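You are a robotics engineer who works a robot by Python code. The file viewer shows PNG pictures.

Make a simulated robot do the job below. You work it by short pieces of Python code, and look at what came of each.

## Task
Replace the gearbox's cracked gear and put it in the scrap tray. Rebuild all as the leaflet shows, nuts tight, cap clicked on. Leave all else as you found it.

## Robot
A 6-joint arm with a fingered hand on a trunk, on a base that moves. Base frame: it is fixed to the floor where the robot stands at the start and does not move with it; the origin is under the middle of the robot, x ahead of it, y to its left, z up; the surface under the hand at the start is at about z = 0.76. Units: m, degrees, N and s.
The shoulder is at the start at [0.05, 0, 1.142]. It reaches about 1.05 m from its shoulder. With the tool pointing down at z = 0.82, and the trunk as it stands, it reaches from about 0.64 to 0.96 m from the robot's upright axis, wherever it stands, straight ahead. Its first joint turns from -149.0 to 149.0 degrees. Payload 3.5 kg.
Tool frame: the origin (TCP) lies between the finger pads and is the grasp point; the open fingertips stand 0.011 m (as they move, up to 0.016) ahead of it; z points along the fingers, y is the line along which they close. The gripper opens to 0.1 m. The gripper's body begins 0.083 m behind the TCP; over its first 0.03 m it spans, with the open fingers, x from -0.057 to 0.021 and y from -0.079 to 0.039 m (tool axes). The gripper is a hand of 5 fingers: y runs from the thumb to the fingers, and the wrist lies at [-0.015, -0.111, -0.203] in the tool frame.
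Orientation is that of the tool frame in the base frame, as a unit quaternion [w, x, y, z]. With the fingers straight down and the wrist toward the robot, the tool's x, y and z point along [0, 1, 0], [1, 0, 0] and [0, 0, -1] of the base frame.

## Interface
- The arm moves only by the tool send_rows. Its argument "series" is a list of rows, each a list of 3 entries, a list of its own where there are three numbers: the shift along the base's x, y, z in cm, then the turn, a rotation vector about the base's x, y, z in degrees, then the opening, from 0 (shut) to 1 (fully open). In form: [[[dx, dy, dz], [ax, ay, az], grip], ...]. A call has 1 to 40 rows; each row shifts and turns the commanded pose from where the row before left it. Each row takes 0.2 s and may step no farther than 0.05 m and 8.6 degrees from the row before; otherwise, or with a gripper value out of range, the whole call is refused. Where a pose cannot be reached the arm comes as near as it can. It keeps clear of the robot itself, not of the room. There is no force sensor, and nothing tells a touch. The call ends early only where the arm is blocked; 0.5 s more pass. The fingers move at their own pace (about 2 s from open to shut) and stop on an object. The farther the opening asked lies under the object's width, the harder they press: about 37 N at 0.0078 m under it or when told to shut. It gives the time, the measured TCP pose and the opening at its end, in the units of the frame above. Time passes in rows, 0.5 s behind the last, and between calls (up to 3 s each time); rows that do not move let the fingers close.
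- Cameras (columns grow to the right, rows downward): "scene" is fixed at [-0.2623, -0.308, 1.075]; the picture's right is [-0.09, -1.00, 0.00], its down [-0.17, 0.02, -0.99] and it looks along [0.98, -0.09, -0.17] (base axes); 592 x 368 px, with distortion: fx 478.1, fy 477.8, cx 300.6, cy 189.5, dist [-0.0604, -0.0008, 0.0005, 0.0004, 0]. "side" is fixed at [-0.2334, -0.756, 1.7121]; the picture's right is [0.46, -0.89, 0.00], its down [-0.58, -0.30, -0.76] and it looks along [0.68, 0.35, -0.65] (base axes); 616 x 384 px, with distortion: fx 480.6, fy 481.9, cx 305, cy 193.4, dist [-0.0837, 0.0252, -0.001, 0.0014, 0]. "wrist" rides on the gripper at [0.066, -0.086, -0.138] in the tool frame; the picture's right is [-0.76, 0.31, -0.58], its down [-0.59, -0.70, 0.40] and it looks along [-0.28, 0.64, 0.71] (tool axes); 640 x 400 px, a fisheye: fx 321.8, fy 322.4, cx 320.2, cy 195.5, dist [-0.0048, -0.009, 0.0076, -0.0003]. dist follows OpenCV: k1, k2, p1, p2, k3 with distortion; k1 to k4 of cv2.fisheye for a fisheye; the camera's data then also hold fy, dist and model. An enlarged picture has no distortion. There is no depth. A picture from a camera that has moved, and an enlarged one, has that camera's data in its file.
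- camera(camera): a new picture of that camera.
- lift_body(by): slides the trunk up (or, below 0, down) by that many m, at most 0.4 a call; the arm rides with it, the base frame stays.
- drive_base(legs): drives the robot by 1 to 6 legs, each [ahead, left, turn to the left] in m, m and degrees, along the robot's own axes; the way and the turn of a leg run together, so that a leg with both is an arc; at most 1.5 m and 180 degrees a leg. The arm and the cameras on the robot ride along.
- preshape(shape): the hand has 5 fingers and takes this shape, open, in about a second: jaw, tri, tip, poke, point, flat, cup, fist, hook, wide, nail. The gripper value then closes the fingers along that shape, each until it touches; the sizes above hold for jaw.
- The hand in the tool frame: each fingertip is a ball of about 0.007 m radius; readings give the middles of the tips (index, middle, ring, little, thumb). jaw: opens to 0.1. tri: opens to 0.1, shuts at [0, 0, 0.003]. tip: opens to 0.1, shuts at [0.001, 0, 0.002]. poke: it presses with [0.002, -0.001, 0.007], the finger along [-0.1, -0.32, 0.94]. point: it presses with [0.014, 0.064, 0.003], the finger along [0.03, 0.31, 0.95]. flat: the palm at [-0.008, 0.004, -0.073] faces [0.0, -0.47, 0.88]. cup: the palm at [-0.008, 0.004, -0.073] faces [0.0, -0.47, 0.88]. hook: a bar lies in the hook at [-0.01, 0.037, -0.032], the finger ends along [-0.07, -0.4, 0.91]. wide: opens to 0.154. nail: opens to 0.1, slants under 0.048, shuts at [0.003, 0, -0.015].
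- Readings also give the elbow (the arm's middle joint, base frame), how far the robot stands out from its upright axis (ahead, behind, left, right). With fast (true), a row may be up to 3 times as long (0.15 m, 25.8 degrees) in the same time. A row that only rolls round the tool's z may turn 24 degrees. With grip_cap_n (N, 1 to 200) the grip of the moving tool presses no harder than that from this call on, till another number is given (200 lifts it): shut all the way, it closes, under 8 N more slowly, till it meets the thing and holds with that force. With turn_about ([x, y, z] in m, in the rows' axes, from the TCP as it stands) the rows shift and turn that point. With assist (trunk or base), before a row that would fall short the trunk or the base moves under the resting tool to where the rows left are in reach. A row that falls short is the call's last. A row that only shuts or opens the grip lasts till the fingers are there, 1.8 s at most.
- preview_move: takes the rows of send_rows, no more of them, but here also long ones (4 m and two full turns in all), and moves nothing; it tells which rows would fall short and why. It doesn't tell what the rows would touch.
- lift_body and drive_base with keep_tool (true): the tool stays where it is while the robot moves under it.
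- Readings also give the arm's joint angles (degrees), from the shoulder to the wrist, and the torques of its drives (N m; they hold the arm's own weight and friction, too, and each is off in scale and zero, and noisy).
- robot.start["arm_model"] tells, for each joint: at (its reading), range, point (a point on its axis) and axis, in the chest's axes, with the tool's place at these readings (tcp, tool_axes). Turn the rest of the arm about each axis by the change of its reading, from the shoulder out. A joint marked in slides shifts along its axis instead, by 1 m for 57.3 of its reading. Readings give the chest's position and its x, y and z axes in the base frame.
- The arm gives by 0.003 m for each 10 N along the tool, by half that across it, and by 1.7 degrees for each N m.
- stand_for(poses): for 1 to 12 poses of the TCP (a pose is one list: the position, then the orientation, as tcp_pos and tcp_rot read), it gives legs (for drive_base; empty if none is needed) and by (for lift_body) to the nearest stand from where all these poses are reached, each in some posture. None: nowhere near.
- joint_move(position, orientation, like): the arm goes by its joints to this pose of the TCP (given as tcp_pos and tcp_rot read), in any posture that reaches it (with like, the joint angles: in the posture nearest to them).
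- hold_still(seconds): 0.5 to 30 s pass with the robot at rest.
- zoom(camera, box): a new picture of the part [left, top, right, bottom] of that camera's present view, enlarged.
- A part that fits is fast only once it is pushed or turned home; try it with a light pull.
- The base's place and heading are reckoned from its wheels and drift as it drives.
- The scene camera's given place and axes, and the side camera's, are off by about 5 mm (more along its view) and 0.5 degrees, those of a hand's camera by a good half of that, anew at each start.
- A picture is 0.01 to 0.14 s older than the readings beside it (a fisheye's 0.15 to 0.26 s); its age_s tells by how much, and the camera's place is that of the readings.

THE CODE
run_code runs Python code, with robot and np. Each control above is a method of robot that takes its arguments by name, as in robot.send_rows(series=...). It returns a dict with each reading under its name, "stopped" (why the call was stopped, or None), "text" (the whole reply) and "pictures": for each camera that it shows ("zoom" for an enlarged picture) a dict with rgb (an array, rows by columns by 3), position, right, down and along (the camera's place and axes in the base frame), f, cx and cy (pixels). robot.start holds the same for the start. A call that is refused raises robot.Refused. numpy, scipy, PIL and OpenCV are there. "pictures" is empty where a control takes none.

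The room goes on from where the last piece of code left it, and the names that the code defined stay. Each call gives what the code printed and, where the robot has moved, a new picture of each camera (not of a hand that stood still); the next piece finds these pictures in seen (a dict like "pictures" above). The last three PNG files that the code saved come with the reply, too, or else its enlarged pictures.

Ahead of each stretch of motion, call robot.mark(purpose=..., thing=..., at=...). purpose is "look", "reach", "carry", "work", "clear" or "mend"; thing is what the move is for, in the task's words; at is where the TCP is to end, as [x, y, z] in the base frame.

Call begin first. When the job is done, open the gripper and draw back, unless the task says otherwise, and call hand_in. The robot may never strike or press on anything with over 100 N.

Request:
begin()

```text
The code runs in /workdir/runs/start0.
t: 0.0
tcp_pos: [0.23, -0.5704, 0.9774]
tcp_rot: [0.0, 0.707, 0.707, 0.0]
width: 0.1
shape: jaw
fingertips: [[0.0055, 0.0543, 0.0], [-0.011, 0.0567, 0.0039], [-0.0276, 0.0567, 0.0001], [-0.0427, 0.0528, -0.0209], [0.0003, -0.0577, 0.0025]]
joint angles: [83.1, 93.8, 0.0, 6.3, 36.6, -88.8, -82.2]
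joint torques: [-0.82, 16.97, -0.68, 2.24, 0.8, 0.29, 0.06]
elbow: [0.109, -0.4848, 1.1753]
trunk travel left (down, up): [-0.637, 0.073]
robot x, y, heading: [-0.0027, -0.0015, 0.1]
stands out: [0.31, 0.31, 0.31, 0.633]
chest position: [-0.0021, -0.0009, 1.143]
chest axes: [[1.0, 0.0, 0.0016], [0.0, 1.0, 0.0006], [-0.0016, -0.0006, 1.0]]
at 0 s; pictures: scene, wrist, side
```

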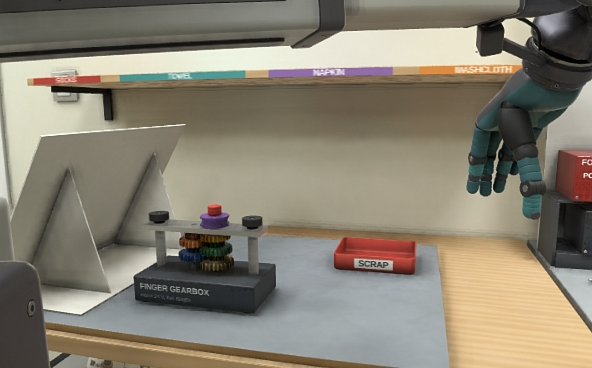

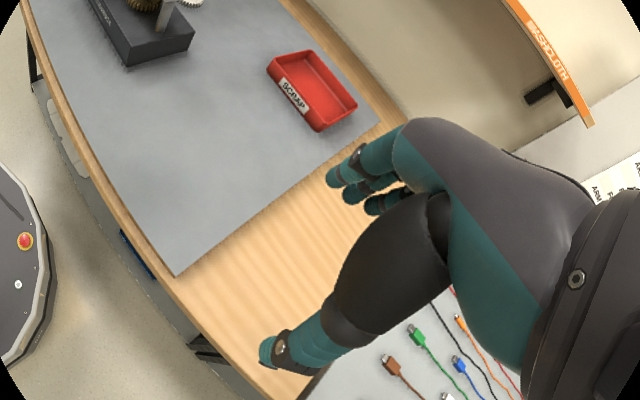

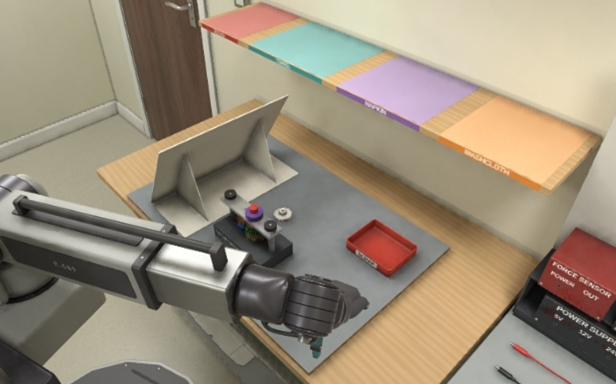

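```python
print(robot.start.keys())
print(robot.start['arm_model'])
for k,v in robot.start['pictures'].items():
    print(k,{a:b for a,b in v.items() if a!='rgb'})
from PIL import Image
def save(p,n): Image.fromarray(p['rgb']).save(n)
r=robot.zoom(camera='scene',box=[120,190,290,320]); save(r['pictures']['zoom'],'a.png'); print(r['text'])
r=robot.zoom(camera='side',box=[200,175,320,275]); save(r['pictures']['zoom'],'b.png')
r=robot.zoom(camera='side',box=[110,80,330,260]); save(r['pictures']['zoom'],'c.png')
```

```text
dict_keys(['stopped', 'text', 't', 'tcp_pos', 'tcp_rot', 'width', 'shape', 'fingertips', 'joint angles', 'joint torques', 'elbow', 'trunk travel left (down, up)', 'robot x, y, heading', 'stands out', 'chest position', 'chest axes', 'pictures', 'arm_model'])
{'at': [83.06, 93.76, 0.0, 6.34, 36.64, -88.85, -82.2], 'range': [[-147.0, 147.0], [38.0, 138.0], [0.0, 0.0], [0.0, 19.0], [-164.0, 164.0], [-115.0, 115.0], [-172.0, 172.0]], 'point': [[0.0517, 0.0007, -0.1298], [0.0519, 0.0007, 0.0002], [0.0953, -0.3558, 0.024], [0.111, -0.4852, 0.0326], [0.111, -0.4852, 0.0326], [0.1231, -0.5842, 0.0392], [0.1621, -0.5843, -0.0128]], 'axis': [[-0.0016, -0.0006, -1.0], [-0.9927, -0.1208, 0.0017], [0.0, 0.0, 0.0], [0.1206, -0.9905, 0.066], [0.1206, -0.9905, 0.066], [-0.7928, -0.1361, -0.5942], [0.5998, -0.0006, -0.8001]], 'slides': [False, False, False, True, False, False, False], 'tcp': [0.2338, -0.5694, -0.164], 'tool_axes': [[0.0001, 1.0, -0.0007], [1.0, -0.0001, -0.0025], [-0.0025, -0.0007, -1.0]]}
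scene {'position': array([-0.2623, -0.308 ,  1.075 ]), 'right': array([-0.0926, -0.9957,  0.    ]), 'down': array([-0.1675,  0.0156, -0.9857]), 'along': array([ 0.9815, -0.0913, -0.1682]), 'f': 478.1, 'cx': 300.6, 'cy': 189.5, 'fy': 477.8, 'dist': array([-0.0604, -0.0008,  0.0005,  0.0004,  0.    ]), 'model': 'radial', 'age_s': 0.027}
wrist {'position': array([ 0.1445, -0.5045,  1.1151]), 'right': array([ 0.3057, -0.7579,  0.5762]), 'down': array([-0.7032, -0.5877, -0.4   ]), 'along': array([ 0.6418, -0.283 , -0.7127]), 'f': 321.8, 'cx': 320.2, 'cy': 195.5, 'fy': 322.4, 'dist': array([-0.0048, -0.009 ,  0.0076, -0.0003]), 'model': 'fisheye', 'age_s': 0.222}
side {'position': array([-0.2334, -0.756 ,  1.7121]), 'right': array([ 0.4552, -0.8904,  0.    ]), 'down': array([-0.5775, -0.2952, -0.7612]), 'along': array([ 0.6777,  0.3465, -0.6486]), 'f': 480.6, 'cx': 305.0, 'cy': 193.4, 'fy': 481.9, 'dist': array([-0.0837,  0.0252, -0.001 ,  0.0014,  0.    ]), 'model': 'radial', 'age_s': 0.017}
2.83 times; it has an f, cx and cy of its own
at 0 s; pictures: a.png, b.png, c.png
```

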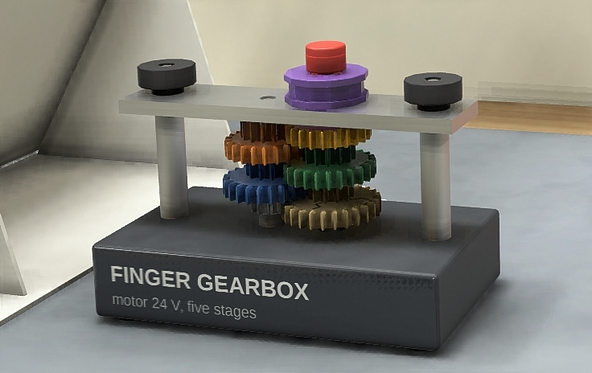

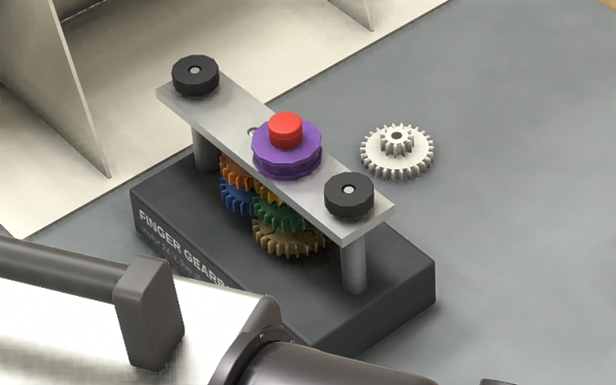

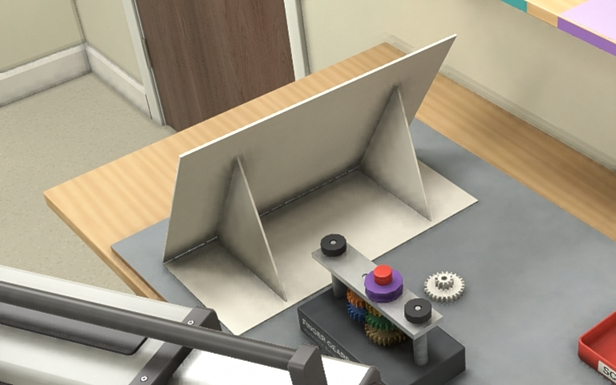

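```python
import cv2, pickle
from scipy.spatial.transform import Rotation as Rot
np.set_printoptions(precision=4,suppress=True,linewidth=150)
def ray(p,u,v):
    K=np.array([[p['f'],0,p['cx']],[0,p.get('fy',p['f']),p['cy']],[0,0,1.]])
    pt=np.array([[[u,v]]],float)
    if p.get('model')=='fisheye': n=cv2.fisheye.undistortPoints(pt,K,np.array(p['dist'],float))[0,0]
    elif p.get('dist') is not None and p.get('model')=='radial': n=cv2.undistortPoints(pt,K,np.array(p['dist'],float))[0,0]
    else: n=np.array([(u-p['cx'])/K[0,0],(v-p['cy'])/K[1,1]])
    d=np.array(p['right'])*n[0]+np.array(p['down'])*n[1]+np.array(p['along'])
    return np.array(p['position'],float),d/np.linalg.norm(d)
def proj(p,X):
    X=np.atleast_2d(np.array(X,float))-p['position']
    c=np.stack([X@p['right'],X@p['down'],X@p['along']],1)
    K=np.array([[p['f'],0,p['cx']],[0,p.get('fy',p['f']),p['cy']],[0,0,1.]])
    if p.get('model')=='fisheye':
        r=np.hypot(c[:,0],c[:,1]); th=np.arctan2(r,c[:,2]); k=p['dist']
        td=th*(1+k[0]*th**2+k[1]*th**4+k[2]*th**6+k[3]*th**8)
        return np.stack([K[0,0]*td*c[:,0]/r+K[0,2],K[1,1]*td*c[:,1]/r+K[1,2]],1)
    if p.get('model')=='radial':
        return cv2.projectPoints(c,np.zeros(3),np.zeros(3),K,np.array(p['dist'],float))[0][:,0]
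    return np.stack([K[0,0]*c[:,0]/c[:,2]+K[0,2],K[1,1]*c[:,1]/c[:,2]+K[1,2]],1)
def tri(*obs):
    A=np.zeros((3,3));b=np.zeros(3);rs=[]
    for p,u,v in obs:
        o,d=ray(p,u,v);M=np.eye(3)-np.outer(d,d);A+=M;b+=M@o;rs.append((o,M))
    X=np.linalg.solve(A,b)
    return X,[round(float(np.linalg.norm(M@(X-o))),4) for o,M in rs]
def onz(p,u,v,z):
    o,d=ray(p,u,v);return o+d*(z-o[2])/d[2]
def zoom(cam,box,n=None):
    p=robot.zoom(camera=cam,box=list(box))['pictures']['zoom']
    if n: save(p,n)
    return p
za=zoom('scene',[120,190,290,320]);zb=zoom('side',[200,175,320,275]);zc=zoom('side',[110,80,330,260])
print({a:b for a,b in za.items() if a!='rgb'})
S=robot.start['pictures']
print('nutL',tri((za,166,65),(zb,195,70)))
print('nutR',tri((za,432,79),(zb,348,190)))
print('cap',tri((za,325,45),(zb,285,122)))
print('box corner top FR',tri((za,437,278),(zb,333,368)))
print('box corner top BR',tri((za,499,210),(zb,435,262)))
print('box corner top FL',tri((za,94,246),(zb,131,189)))
print('box corner bot BR',tri((za,499,277),(zb,435,303)))
print('leaf top near',tri((S['scene'],41,136),(zc,181,156)))
print('leaf top far',tri((S['scene'],186,125),(zc,456,36)))
print('leaf base near',tri((S['scene'],80,314),(zc,238,335)))
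print('mat far right',tri((S['scene'],437,245),(S['side'],450,247),(S['wrist'],380,122)))
for n,(u,v) in dict(leafhinge=(165,263),leaffar=(477,200),spare=(445,288)).items(): print(n,onz(zc,u,v,0.765))
for n,(u,v) in dict(t1=(376,220),t2=(417,245),t3=(388,268),t4=(347,240)).items(): print(n,onz(S['side'],u,v,0.79))
print('shelf',tri((S['scene'],28,80),(S['side'],199,23)))
print('table corner',onz(zc,45,193,0.76),onz(zc,388,43,0.76),onz(S['side'],308,375,0.76))
```

```text
{'position': array([-0.2623, -0.308 ,  1.075 ]), 'right': array([-0.0926, -0.9957,  0.    ]), 'down': array([-0.1675,  0.0156, -0.9857]), 'along': array([ 0.9815, -0.0913, -0.1682]), 'f': 1353.3, 'cx': 570.1, 'cy': -1.3, 'age_s': 0.027}
nutL (array([ 0.5249, -0.1475,  0.9033]), [0.0025, 0.0025])
nutR (array([ 0.4696, -0.3009,  0.905 ]), [0.0015, 0.0015])
cap (array([ 0.4919, -0.2415,  0.9205]), [0.0019, 0.0019])
box corner top FR (array([ 0.4162, -0.3092,  0.8051]), [0.01, 0.01])
box corner top BR (array([ 0.5147, -0.3379,  0.8141]), [0.0004, 0.0004])
box corner top FL (array([ 0.4837, -0.1108,  0.8098]), [0.0017, 0.0017])
box corner bot BR (array([ 0.5153, -0.3371,  0.7721]), [0.0001, 0.0001])
leaf top near (array([ 0.4497, -0.0019,  1.035 ]), [0.0048, 0.0048])
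leaf top far (array([ 0.8365, -0.1535,  1.0366]), [0.0027, 0.0027])
leaf base near (array([ 0.442 , -0.0372,  0.7648]), [0.0031, 0.0031])
mat far right (array([ 0.7239, -0.7011,  0.7758]), [0.0022, 0.0008, 0.0027])
leafhinge [0.5076 0.1385 0.765 ]
leaffar [ 0.8351 -0.186   0.765 ]
spare [ 0.642  -0.2378  0.765 ]
t1 [ 0.7186 -0.4911  0.79  ]
t2 [ 0.678  -0.6219  0.79  ]
t3 [ 0.5683 -0.5802  0.79  ]
t4 [ 0.6112 -0.4496  0.79  ]
shelf (array([0.954 , 0.2384, 1.144 ]), [0.0054, 0.0054])
table corner [0.5538 0.4167 0.76  ] [1.1896 0.1895 0.76  ] [ 0.233  -0.5245  0.76  ]
at 0 s; pictures: 005_zoom.png, 006_zoom.png, 007_zoom.png
```

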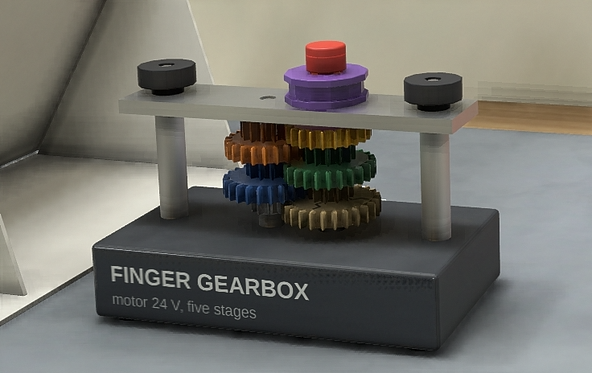

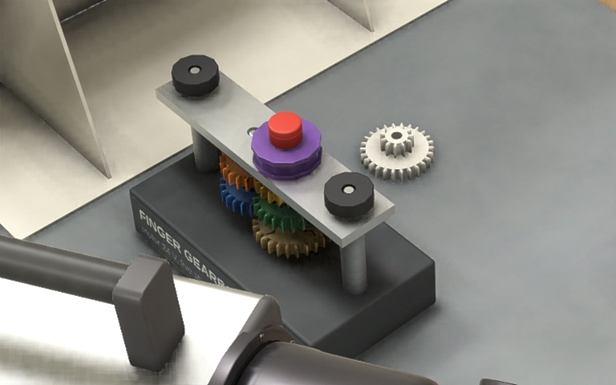

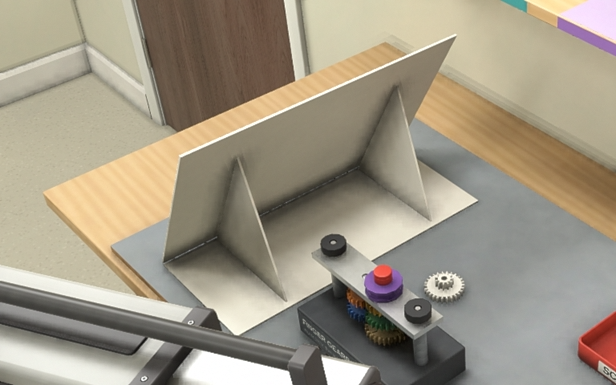

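```python
z1=zoom('scene',[160,222,258,283],'a.png');z2=zoom('side',[215,195,310,260],'b.png');z3=zoom('scene',[140,195,275,250],'c.png')
```

```text
at 0 s; pictures: a.png, b.png, c.png
```

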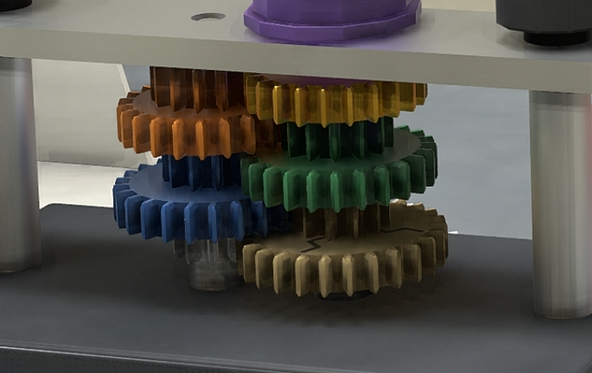

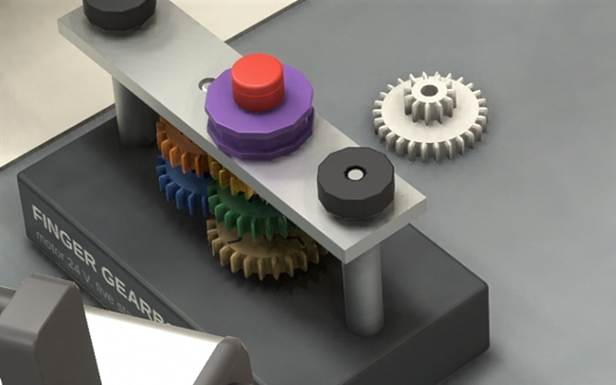

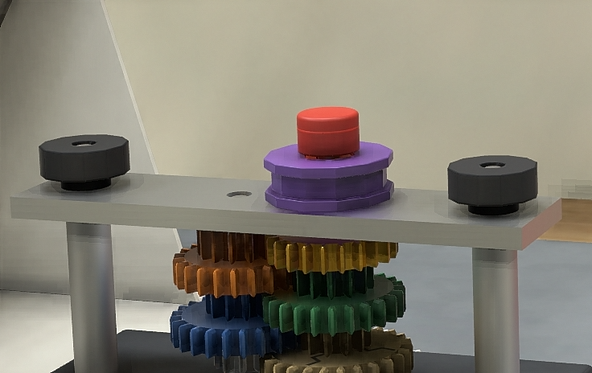

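```python
AM=robot.start['arm_model']
q0=np.array(AM['at']);PT=np.array(AM['point']);AX=np.array(AM['axis']);RG=np.array(AM['range'])
def fk(q):
    R=np.eye(3);t=np.zeros(3)
    for i in range(7):
        d=np.radians(q[i]-q0[i])
        if i==2: continue
        a=AX[i]/np.linalg.norm(AX[i])
        if AM['slides'][i]: Ri=np.eye(3);ti=a*d
        else: Ri=Rot.from_rotvec(a*d).as_matrix();ti=PT[i]-Ri@PT[i]
        t=R@ti+t;R=R@Ri
    return R@np.array(AM['tcp'])+t,R@np.array(AM['tool_axes']).T
from scipy.optimize import least_squares
def ik(p,R,chest,qi):
    idx=[0,1,3,4,5,6]
    def f(x):
        q=np.zeros(7);q[idx]=x;pp,RR=fk(q)
        return np.r_[(pp+chest-p)*10,Rot.from_matrix(RR@R.T).as_rotvec()]
    s=least_squares(f,np.array(qi,float)[idx]);q=np.zeros(7);q[idx]=s.x
    return q,s.cost
RD=np.array([[0,1,0],[1,0,0],[0,0,-1.]]).T
def Rz(a): return Rot.from_euler('z',a,degrees=True).as_matrix()
def Rt(yaw,tilt=0,roll=0):
    # tool down, y toward azimuth yaw; tilt>0 leans the fingers outward (toward +y tool)
    return Rz(yaw)@Rot.from_euler('y',-tilt,degrees=True).as_matrix()@Rot.from_euler('x',roll,degrees=True).as_matrix()@RD
def q2R(q): return Rot.from_quat([q[1],q[2],q[3],q[0]]).as_matrix()
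chest=np.array([-0.18,0,1.143])
q=q0.copy()
S0=np.array([-0.13,0])
for s in np.linspace(0,1,8):
    a=np.radians(-72.5+s*93.5);p=np.r_[S0+0.61*np.array([np.cos(a),np.sin(a)]),0.977+min(1,s*2)*0.123]
    q,c=ik(p,Rt(-55*s),chest,q);print(p,q.round(1),round(c,8))
for name,p in dict(nutL=[0.525,-0.148,0.897],nutR=[0.47,-0.30,0.897]).items():
    q=np.array([20,90,0,6,0,-53,0.])
    q,c=ik(np.array(p),Rt(-20),chest,q);qq=q.copy()
    for sg in (1,-1):
      q=qq.copy()
      for d in range(0,181,20):
        q,c=ik(np.array(p),Rt(-20+sg*d),chest,q);print(name,sg*d,q.round(1),round(c,8))
```

```text
[ 0.0534 -0.5818  0.977 ] [ 83.3  93.5   0.    7.   36.8 -88.8 -82.5] 0.0
[ 0.1829 -0.5237  1.0121] [ 69.2  97.3   0.    4.9  32.6 -79.4 -62.4] 0.0
[ 0.2954 -0.4372  1.0473] [ 53.5 101.5   0.    3.2  22.9 -72.1 -39.1] 0.0
[ 0.3849 -0.3271  1.0824] [ 36.3 105.9   0.    2.4   8.2 -69.7 -13. ] 0.0
[ 0.4465 -0.1993  1.1   ] [ 18.2 107.9   0.    2.4  -8.3 -71.8  13.3] 0.0
[ 0.477  -0.0607  1.1   ] [  0.3 107.5   0.    3.1 -22.7 -78.   37.8] 0.0
[0.4746 0.0811 1.1   ] [-16.4 106.6   0.    4.6 -32.6 -88.3  59.1] 0.0
[0.4395 0.2186 1.1   ] [ -31.4  105.6    0.     6.7  -37.6 -100.2   77.7] 0.0
nutL 0 [ 12.9  85.6   0.    4.5  -5.6 -48.9   9.4] 0.0
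nutL 20 [ 16.8  85.7   0.    5.   13.1 -50.6 -21.9] 0.0
nutL 40 [ 19.9  85.9   0.    6.3  26.9 -58.8 -48.5] 0.0
nutL 60 [ 21.9  86.1   0.    8.2  34.4 -70.2 -69.2] 0.0
nutL 80 [ 22.5  86.3   0.   10.4  37.1 -82.5 -86.2] 0.0
nutL 100 [  21.9   86.5    0.    12.6   36.3  -94.3 -101.7] 0.0
nutL 120 [  20.4   86.7    0.    14.6   32.5 -104.9 -117. ] 0.0
nutL 140 [  18.2   86.8    0.    16.1   26.  -113.7 -133.4] 0.0
nutL 160 [  15.6   86.9    0.    17.1   16.8 -120.2 -151.5] 0.0
nutL 180 [  12.7   86.9    0.    17.4    5.3 -123.5 -171.3] 0.0
nutL 0 [ 12.9  85.6   0.    4.5  -5.6 -48.9   9.4] 0.0
nutL -20 [  9.   85.7   0.    5.  -22.2 -54.9  38.8] 0.0
nutL -40 [  5.8  85.9   0.    6.3 -32.3 -65.8  62.4] 0.0
nutL -60 [  3.9  86.1   0.    8.1 -36.6 -78.5  81.2] 0.0
nutL -80 [  3.2  86.3   0.   10.3 -36.7 -91.1  97.7] 0.0
nutL -100 [   3.7   86.5    0.    12.5  -33.5 -102.5  113.6] 0.0
nutL -120 [   5.1   86.7    0.    14.5  -27.4 -112.1  130.2] 0.0
nutL -140 [   7.3   86.8    0.    16.   -18.4 -119.2  148.3] 0.0
nutL -160 [   9.9   86.9    0.    17.    -7.1 -123.2  168.1] 0.0
nutL -180 [  12.7   86.9    0.    17.4    5.3 -123.5  188.7] 0.0
nutR 0 [ 29.5  85.6   0.    4.8   7.6 -49.2 -12.6] 0.0
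nutR 20 [ 33.   85.8   0.    5.8  23.4 -55.7 -41. ] 0.0
nutR 40 [ 35.3  86.    0.    7.6  32.7 -66.5 -63.4] 0.0
nutR 60 [ 36.3  86.2   0.    9.7  36.7 -78.7 -81.3] 0.0
nutR 80 [ 36.1  86.4   0.   12.   36.8 -90.8 -97. ] 0.0
nutR 100 [  34.8   86.6    0.    14.    34.  -101.8 -112.3] 0.0
nutR 120 [  32.8   86.8    0.    15.7   28.3 -111.3 -128.2] 0.0
nutR 140 [  30.3   86.9    0.    16.8   19.9 -118.5 -145.7] 0.0
nutR 160 [  27.5   86.9    0.    17.3    9.  -122.9 -165.1] 0.0
nutR 180 [  24.6   86.9    0.    17.2   -3.3 -123.7 -185.6] 0.0
nutR 0 [ 29.5  85.6   0.    4.8   7.6 -49.2 -12.6] 0.0
nutR -20 [ 25.6  85.6   0.    4.6 -11.2 -50.   18.9] 0.0
nutR -40 [ 21.8  85.7   0.    5.3 -26.  -57.9  46.7] 0.0
nutR -60 [ 19.   85.9   0.    6.8 -34.1 -69.6  68.6] 0.0
nutR -80 [ 17.4  86.2   0.    8.8 -37.  -82.4  86.5] 0.0
nutR -100 [ 17.1  86.4   0.   11.  -36.  -94.8 102.6] 0.0
nutR -120 [  17.9   86.6    0.    13.1  -31.9 -105.7  118.5] 0.0
nutR -140 [  19.6   86.7    0.    15.   -24.9 -114.6  135.6] 0.0
nutR -160 [  21.9   86.8    0.    16.4  -15.1 -120.8  154.3] 0.0
nutR -180 [  24.6   86.9    0.    17.2   -3.3 -123.7  174.4] 0.0
at 0 s; pictures: none, as the robot has not moved
```

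```python
robot.mark(purpose="look",thing="leaflet",at=[0.44,0.22,1.10])
r=robot.drive_base(legs=[[-0.18,0,0]]);print(r['text'])
```

```text
t: 1.6
tcp_pos: [0.0522, -0.5708, 0.9766]
tcp_rot: [-0.001, 0.708, 0.706, 0.001]
width: 0.1
shape: jaw
fingertips: [[0.0055, 0.0543, 0.0], [-0.011, 0.0567, 0.0039], [-0.0276, 0.0567, 0.0001], [-0.0427, 0.0528, -0.0209], [0.0003, -0.0577, 0.0025]]
joint angles: [82.9, 93.7, 0.0, 6.3, 36.6, -88.7, -82.1]
joint torques: [-0.04, 17.52, -0.68, 1.5, 0.87, 0.19, 0.01]
elbow: [-0.0689, -0.4864, 1.1737]
trunk travel left (down, up): [-0.637, 0.073]
robot x, y, heading: [-0.1794, -0.0004, -0.2]
stands out: [0.31, 0.324, 0.31, 0.633]
chest position: [-0.1786, -0.001, 1.1417]
chest axes: [[1.0, -0.0038, 0.001], [0.0038, 1.0, 0.0007], [-0.001, -0.0006, 1.0]]
at 2 s; pictures: scene, wrist, side
```

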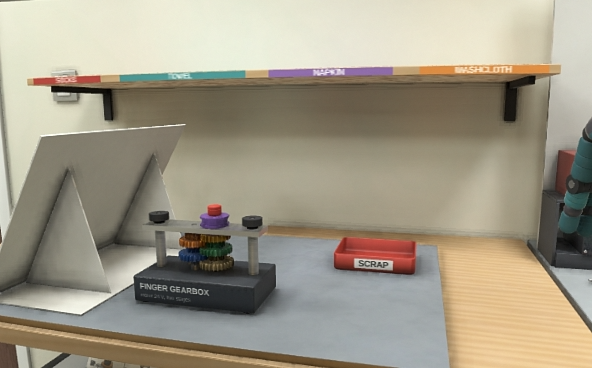

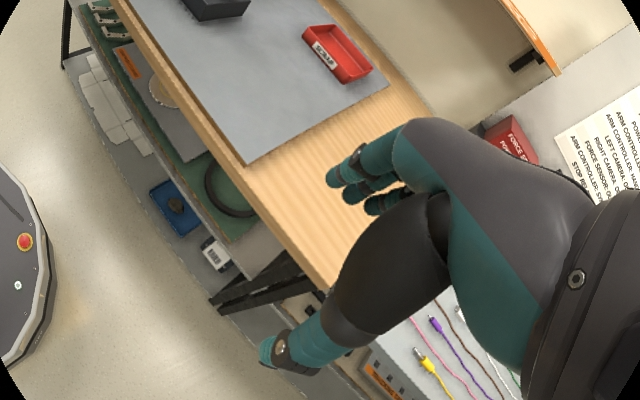

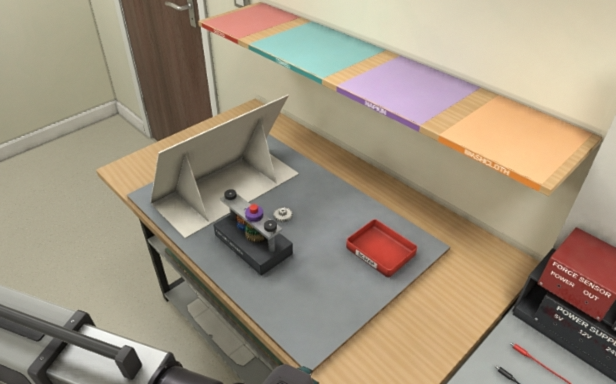

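```python
from scipy.spatial.transform import Slerp
class St: pass
st=St(); st.p=np.array(r['tcp_pos']); st.R=q2R(r['tcp_rot']); st.g=1.0; st.r=r
LOG=[]
def mkrows(poses,p=None,R=None):
    p=st.p.copy() if p is None else p; R=st.R.copy() if R is None else R; rows=[]
    for (pp,RR,g) in poses:
        rows.append([[float(x) for x in (pp-p)*100],[float(x) for x in Rot.from_matrix(RR@R.T).as_rotvec(degrees=True)],float(g)])
        p,R=np.array(pp,float),RR
    return rows
def seg(p0,R0,g0,p1,R1,g1,step=0.035,ang=7.5,n=None):
    p0=np.array(p0,float);p1=np.array(p1,float)
    rv=Rot.from_matrix(R1@R0.T).as_rotvec()
    if n is None: n=max(1,int(np.ceil(max(np.linalg.norm(p1-p0)/step,np.degrees(np.linalg.norm(rv))/ang)-1e-6)))
    return [(p0+(p1-p0)*k/n,Rot.from_rotvec(rv*k/n).as_matrix()@R0,g0+(g1-g0)*k/n) for k in range(1,n+1)]
def path(*wps):
    # each wp: dict(p,R,g,step,ang,n)
    p,R,g=st.p,st.R,st.g;out=[]
    for w in wps:
        p1=np.array(w.get('p',p),float);R1=w.get('R',R);g1=w.get('g',g)
        out+=seg(p,R,w.get('g0',g),p1,R1,g1,w.get('step',0.035),w.get('ang',7.5),w.get('n'));p,R,g=p1,R1,g1
    return out
def show(r):
    p=np.array(r['tcp_pos']);R=q2R(r['tcp_rot'])
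    print('t',r['t'],'tcp',p,'err mm',((p-st.p)*1000).round(1),'rot err',Rot.from_matrix(R@st.R.T).as_rotvec(degrees=True).round(2),'w',r['width'],'stopped',r['stopped'])
    print('   q',r['joint angles'],'tq',r['joint torques'])
def send(poses,**kw):
    for i in range(0,len(poses),40):
        ch=poses[i:i+40]
        r=robot.send_rows(series=mkrows(ch),**kw)
        st.p,st.R,st.g=np.array(ch[-1][0],float),ch[-1][1],ch[-1][2]; st.r=r
        LOG.append((st.p.copy(),st.R.copy(),st.g,{k:v for k,v in r.items() if k!='pictures'}))
        show(r)
        if r['stopped']: print(r['text']); raise RuntimeError('stopped')
    return r
def prev(poses):
    r=robot.preview_move(series=mkrows(poses[:40]));print(r['text'])
def arc(s):
    a=np.radians(-72.5+s*93.5)
    return (np.r_[S0+(0.60+0.015*min(1,3*s))*np.array([np.cos(a),np.sin(a)]),0.977+min(1,s*2)*0.123],Rt(-55*s),1.0)
P1=[arc(s) for s in np.linspace(0,0.5,14)[1:]]
P2=[arc(s) for s in np.linspace(0.5,1,14)[1:]]
prev(P1+P2)
r=send(P1); print(r['pictures'].keys())
```

```text
every row is in reach
fingertips at the last pose, as now bent (base frame): [[0.481, 0.179, 1.101], [0.468, 0.168, 1.097], [0.454, 0.158, 1.101], [0.439, 0.153, 1.122], [0.411, 0.269, 1.098]]
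t 5.2 tcp [ 0.4213 -0.2669  1.1047] err mm [-2.6  0.3  4.7] rot err [-0.41  0.02 -0.08] w 0.1 stopped None
   q [26.7, 108.2, 0.0, 2.7, -0.8, -71.2, 0.7] tq [-0.46, 14.86, -0.6, 8.54, 0.06, 0.98, 0.02]
dict_keys([])
at 5 s; pictures: scene, wrist, side
```

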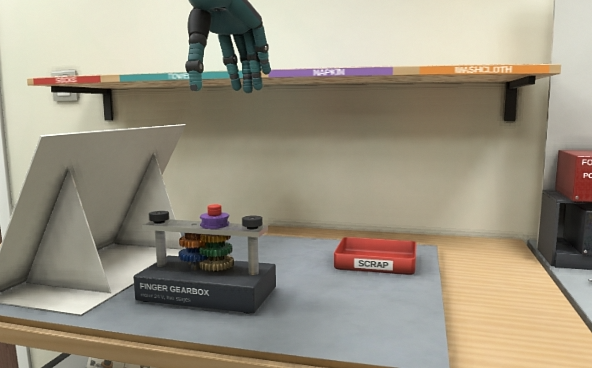

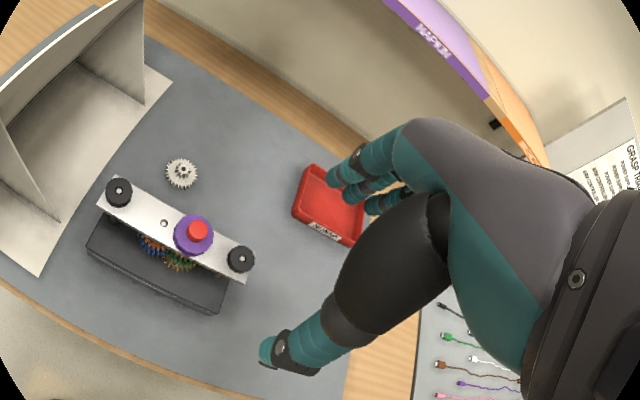

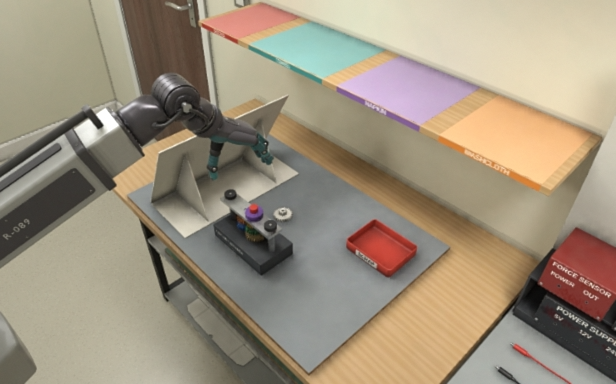

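```python
rr=robot.camera(camera='wrist'); print(rr['text']); print(rr.keys())
W1=rr['pictures']['wrist']
w1a=zoom('wrist',[80,160,270,320],'a.png'); w1b=zoom('wrist',[130,140,235,205],'b.png')
s1=zoom('scene',[175,20,285,100],'c.png')
print({a:b for a,b in w1a.items() if a!='rgb'})
print({a:b for a,b in W1.items() if a!='rgb'})
r1=st.r
```

```text
taken
dict_keys(['stopped', 'text', 'taken', 'pictures'])
{'position': array([ 0.378 , -0.1666,  1.2409]), 'right': array([-0.0784, -0.809 ,  0.5826]), 'down': array([-0.8966, -0.1984, -0.396 ]), 'along': array([ 0.4358, -0.5534, -0.7097]), 'f': 759.1, 'cx': 759.6, 'cy': 175.7, 'age_s': 0.208}
{'position': array([ 0.378 , -0.1666,  1.2409]), 'right': array([-0.0784, -0.809 ,  0.5826]), 'down': array([-0.8966, -0.1984, -0.396 ]), 'along': array([ 0.4358, -0.5534, -0.7097]), 'f': 321.8, 'cx': 320.2, 'cy': 195.5, 'fy': 322.4, 'dist': array([-0.0048, -0.009 ,  0.0076, -0.0003]), 'model': 'fisheye', 'age_s': 0.208}
at 5 s; pictures: a.png, b.png, c.png
```

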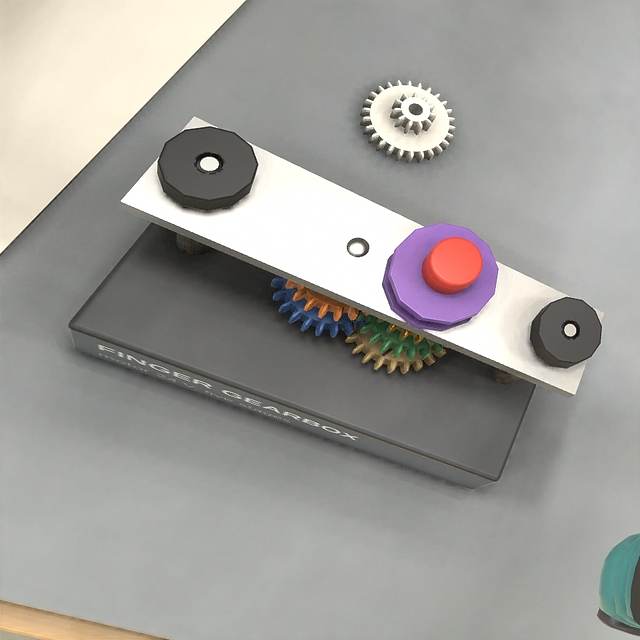

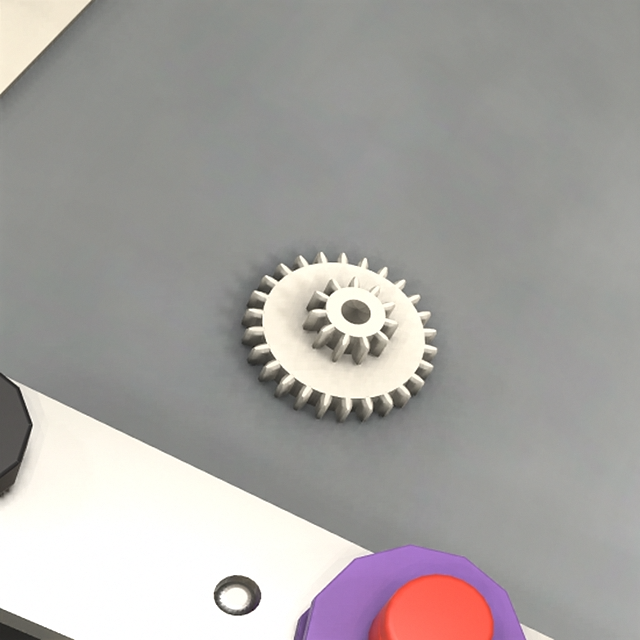

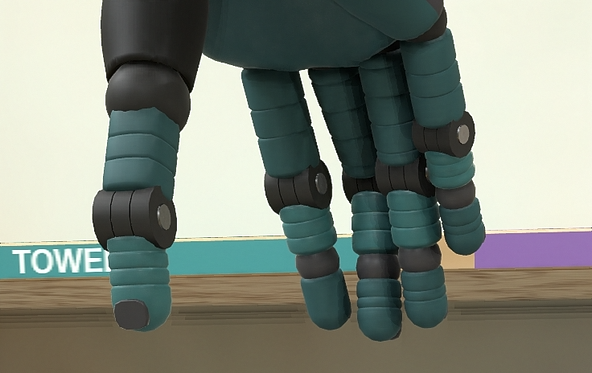

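```python
r=send(P2)
```

```text
t 8.4 tcp [0.4434 0.2225 1.099 ] err mm [-0.8  2.1 -1. ] rot err [-0.26 -0.32 -0.34] w 0.1 stopped None
   q [-31.8, 105.5, 0.0, 7.0, -37.9, -100.3, 78.2] tq [-0.75, 17.09, -0.59, 7.36, -0.72, 0.29, -0.01]
at 8 s; pictures: scene, wrist, side
```

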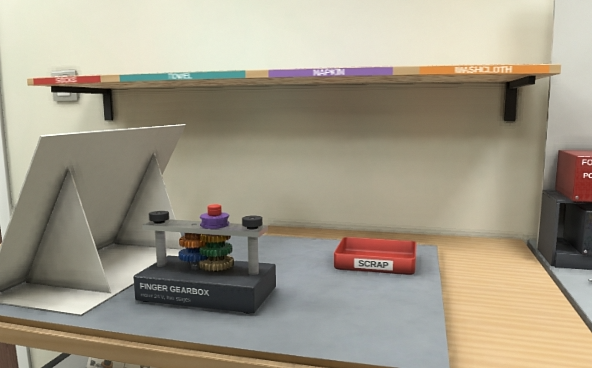

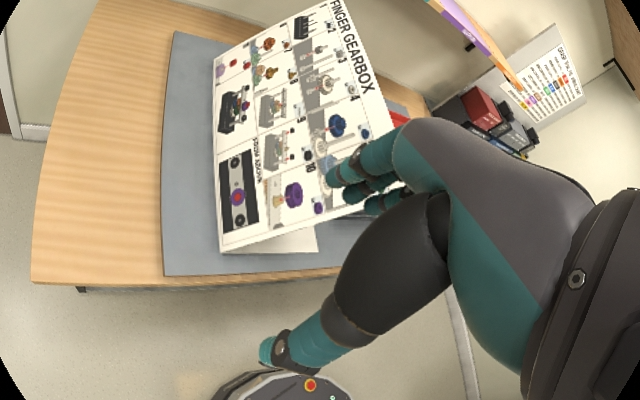

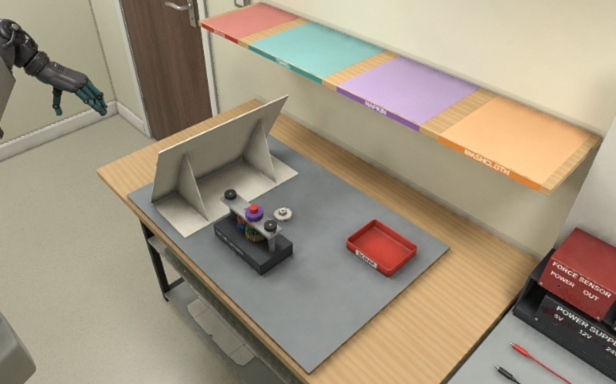

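```python
W2=robot.camera(camera='wrist')['pictures']['wrist']
tiles=[]
for x0 in (205,290):
    for y0 in (0,75,150):
        tiles.append(zoom('wrist',[x0,y0,x0+115,y0+108]))
TL=np.array([0.8365,-0.1535,1.0366]);TR=np.array([0.4497,-0.0019,1.035]);BR=np.array([0.5076,0.1385,0.765])
BL=TL+BR-TR
def rectify(tiles,O,U,V,w,h):
    a,b=np.meshgrid(np.linspace(-0.06,1.06,w),np.linspace(-0.06,1.06,h))
    X=O+a.reshape(-1,1)*U+b.reshape(-1,1)*V
    out=np.zeros((h,w,3),np.uint8);best=np.full((h,w),-1e9)
    for t in tiles:
        uv=proj(t,X).reshape(h,w,2).astype(np.float32);H,Wd=t['rgb'].shape[:2]
        m=np.minimum(np.minimum(uv[...,0],Wd-1-uv[...,0]),np.minimum(uv[...,1],H-1-uv[...,1]))
        im=cv2.remap(t['rgb'],uv[...,0],uv[...,1],cv2.INTER_CUBIC)
        k=(m>best)&(m>=0);out[k]=im[k];best[k]=m[k]
    return out
L=rectify(tiles,TL,TR-TL,BL-TL,1900,1360)
Image.fromarray(L).save('a.png')
Image.fromarray(L[:720,:]).save('b.png');Image.fromarray(L[640:,:]).save('c.png')
```

```text
at 8 s; pictures: a.png, b.png, c.png
```

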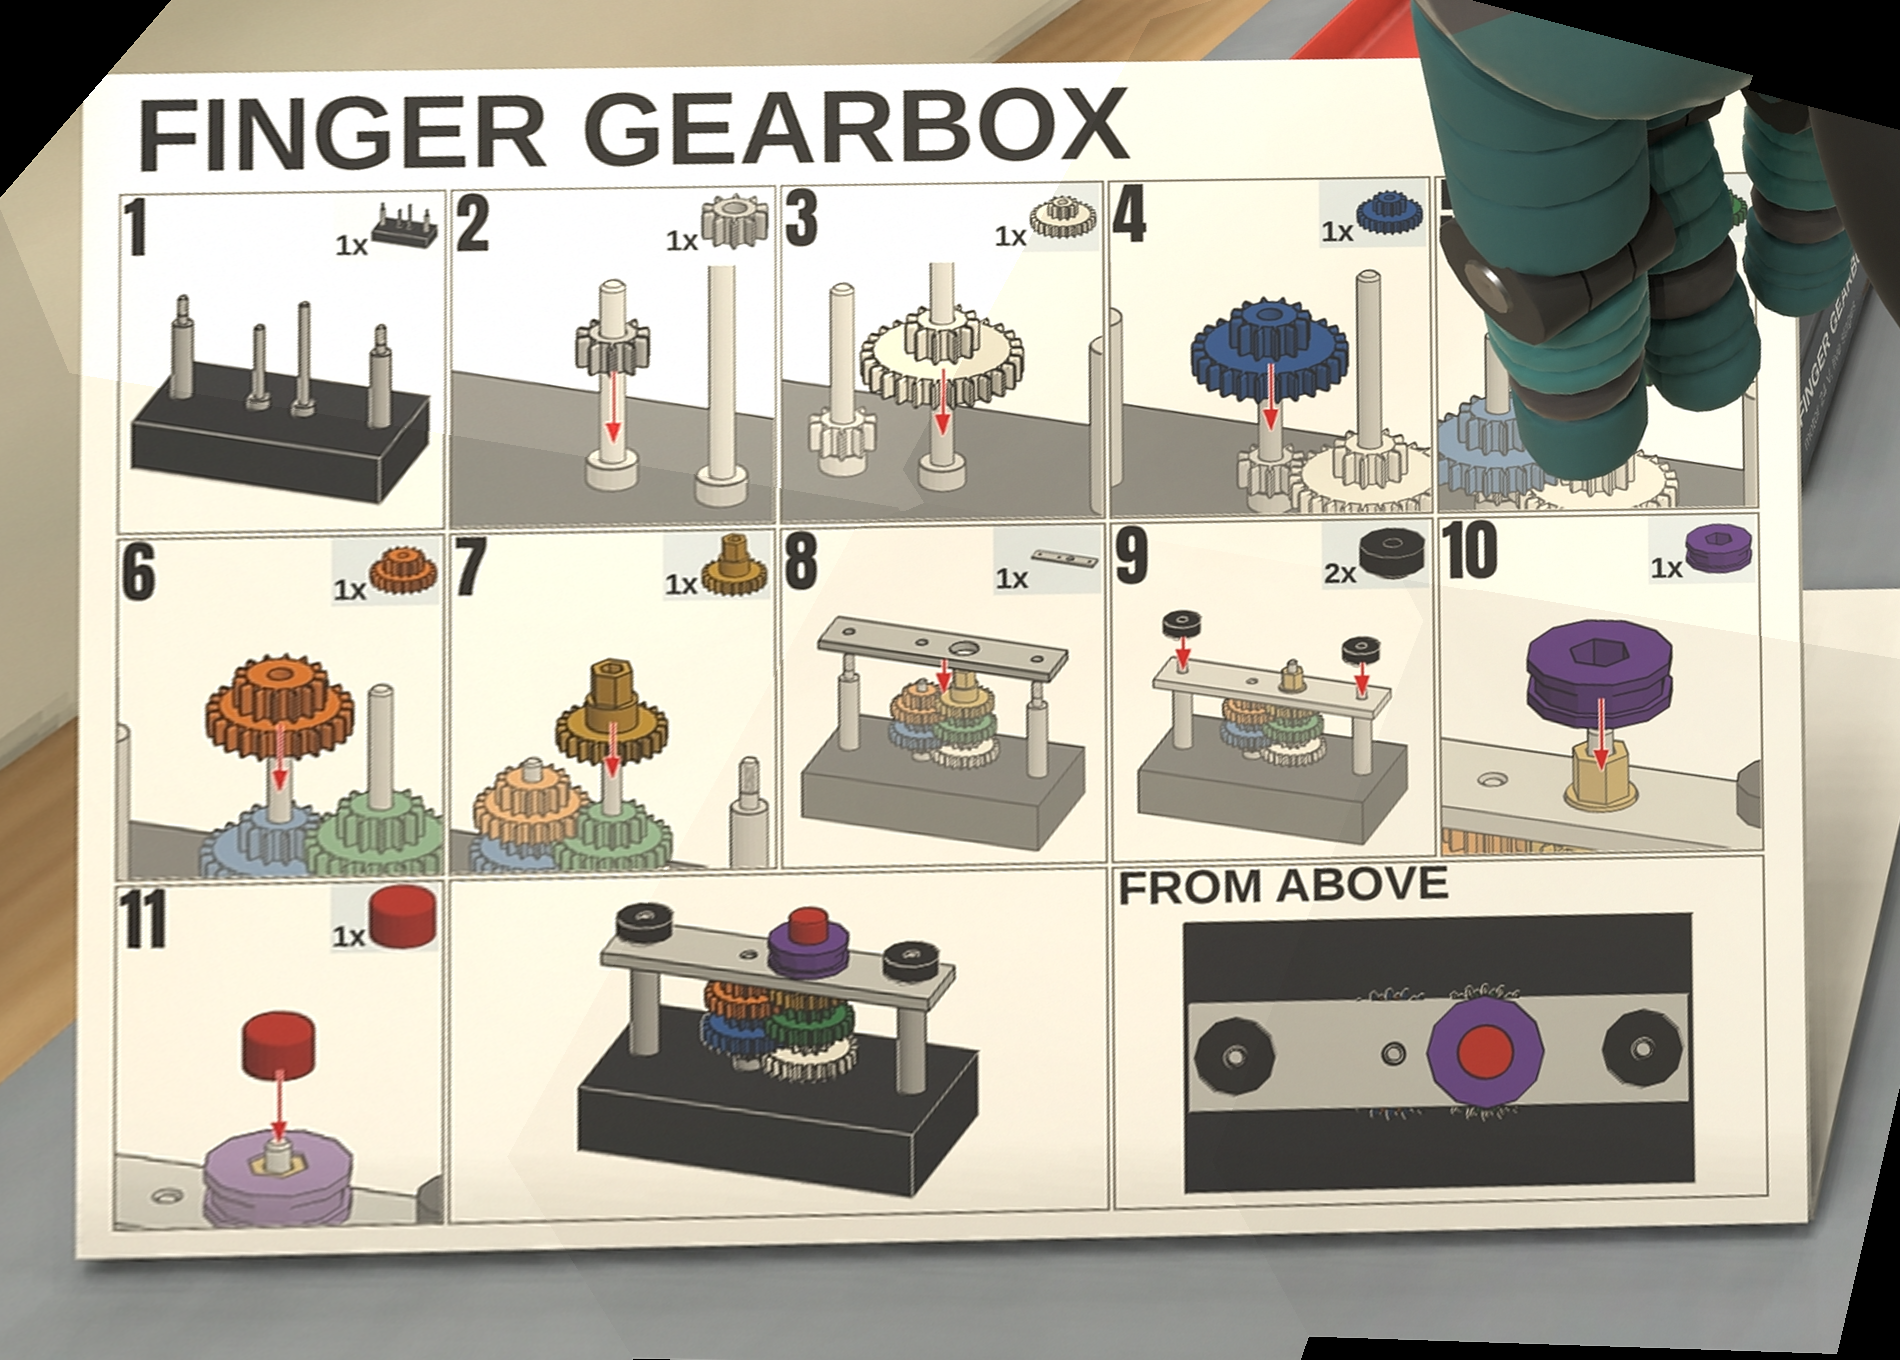

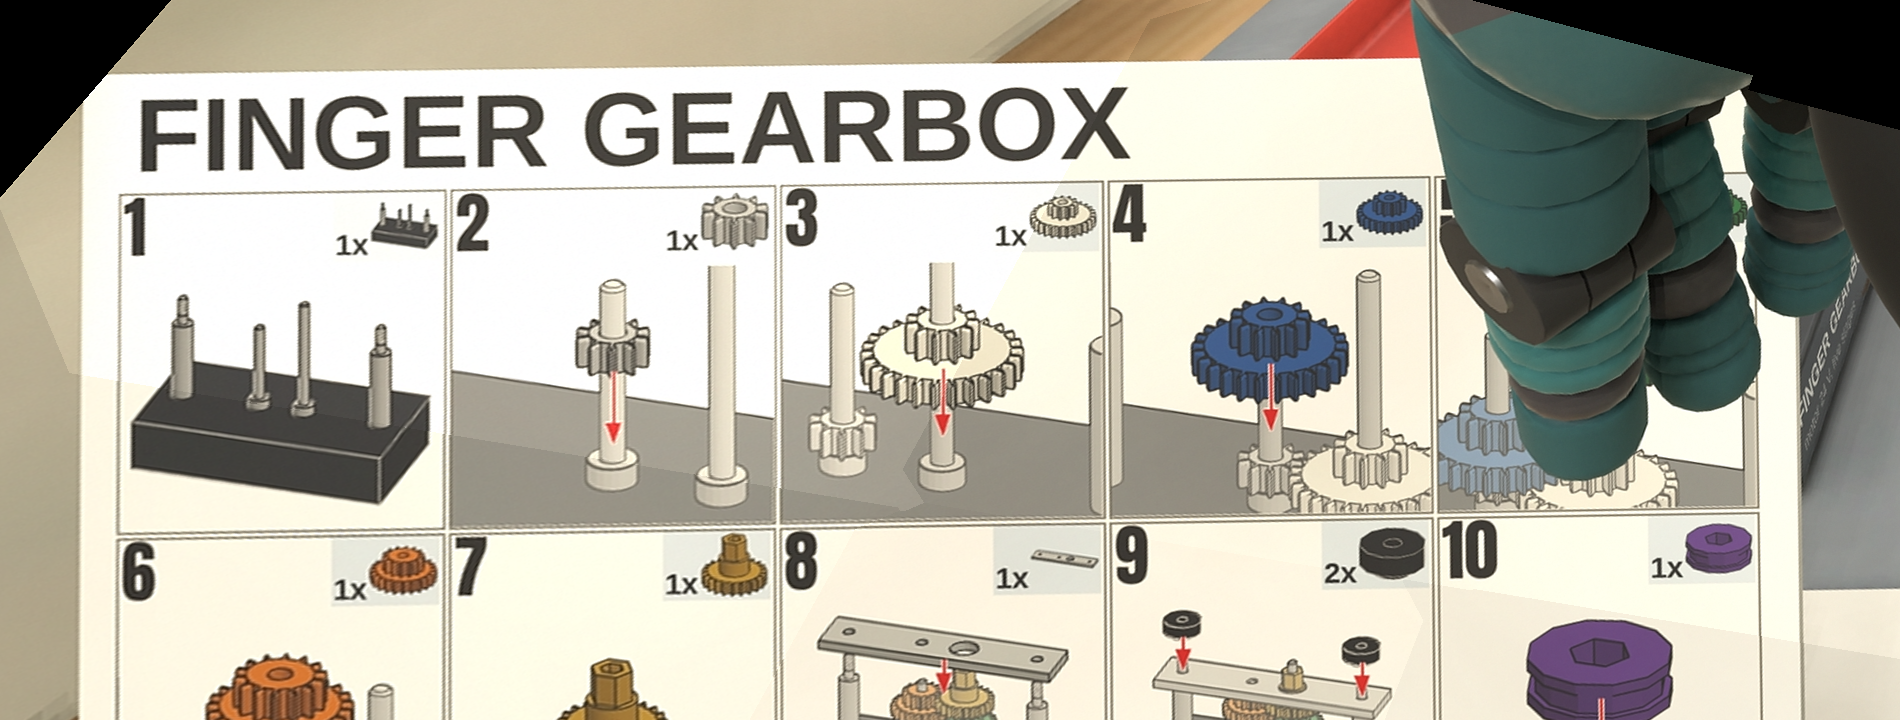

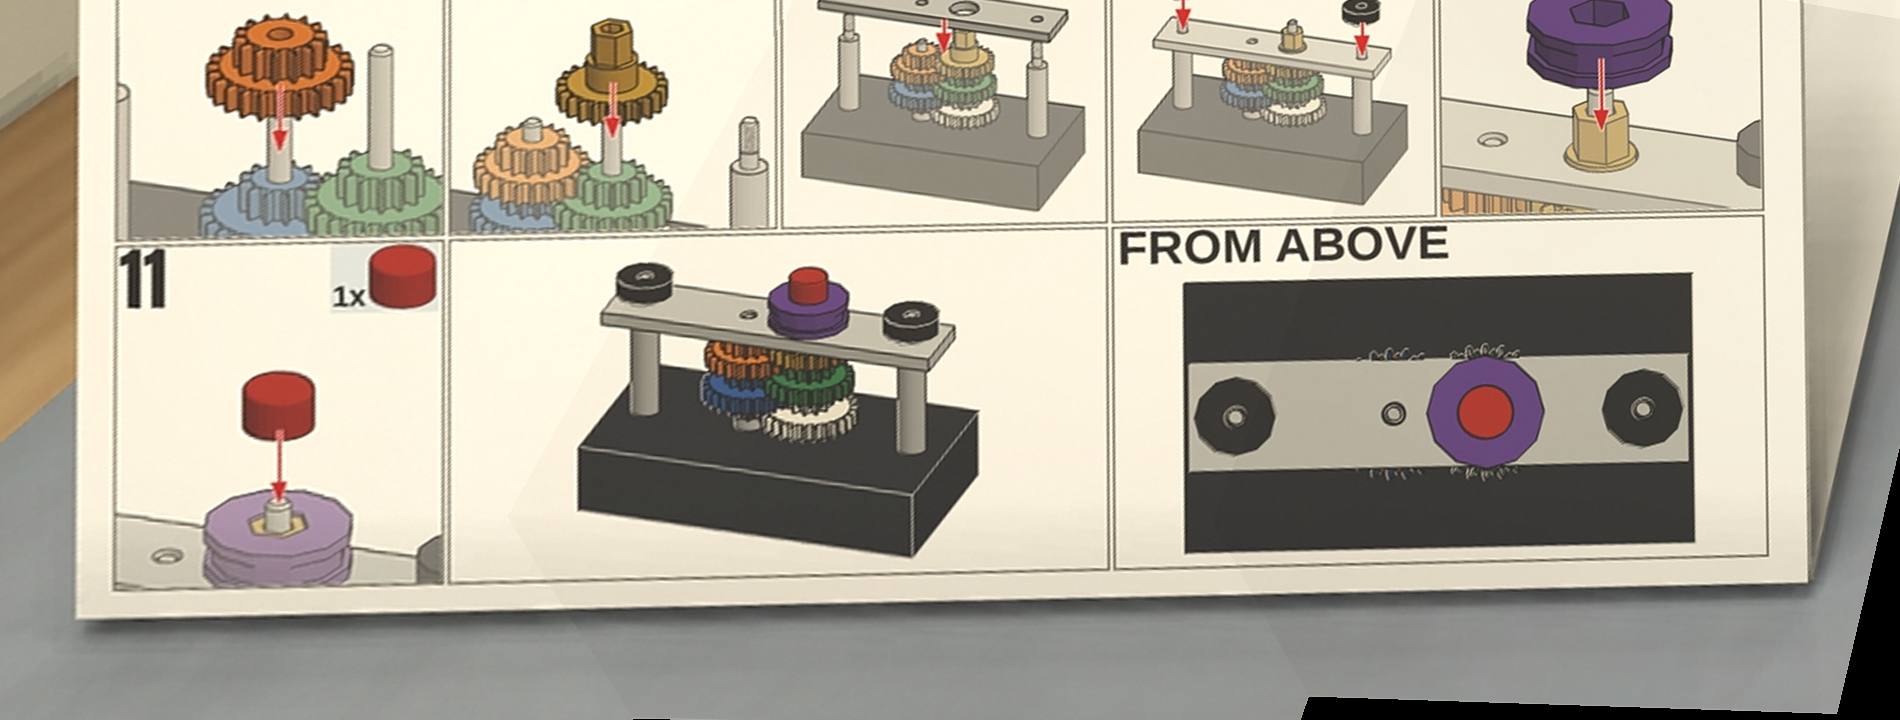

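```python
robot.mark(purpose="reach",thing="cap",at=[0.492,-0.2415,0.917])
r=robot.preshape(shape='tri');print(r['text']);show(r)
```

```text
t: 9.3
tcp_pos: [0.4432, 0.2225, 1.0991]
tcp_rot: [0.002, 0.954, 0.299, 0.001]
width: 0.0996
shape: tri
fingertips: [[0.0087, 0.0548, 0.0008], [-0.0084, 0.0564, 0.0047], [-0.0248, -0.0158, -0.0374], [-0.0364, -0.0137, -0.039], [0.0003, -0.0577, 0.0025]]
joint angles: [-31.8, 105.5, 0.0, 7.0, -37.8, -100.3, 78.1]
joint torques: [-0.72, 16.94, -0.76, 7.47, -0.74, 0.39, 0.02]
elbow: [0.2832, 0.2514, 1.2769]
trunk travel left (down, up): [-0.637, 0.073]
robot x, y, heading: [-0.1792, -0.0004, -0.2]
stands out: [0.669, 0.324, 0.37, 0.31]
chest position: [-0.1769, 0.0014, 1.1407]
chest axes: [[1.0, -0.0038, 0.0008], [0.0038, 1.0, -0.0013], [-0.0008, 0.0013, 1.0]]
t 9.3 tcp [0.4432 0.2225 1.0991] err mm [-1.   2.1 -0.9] rot err [-0.18 -0.18 -0.2 ] w 0.0996 stopped None
   q [-31.8, 105.5, 0.0, 7.0, -37.8, -100.3, 78.1] tq [-0.72, 16.94, -0.76, 7.47, -0.74, 0.39, 0.02]
at 9 s; pictures: scene, wrist, side
```

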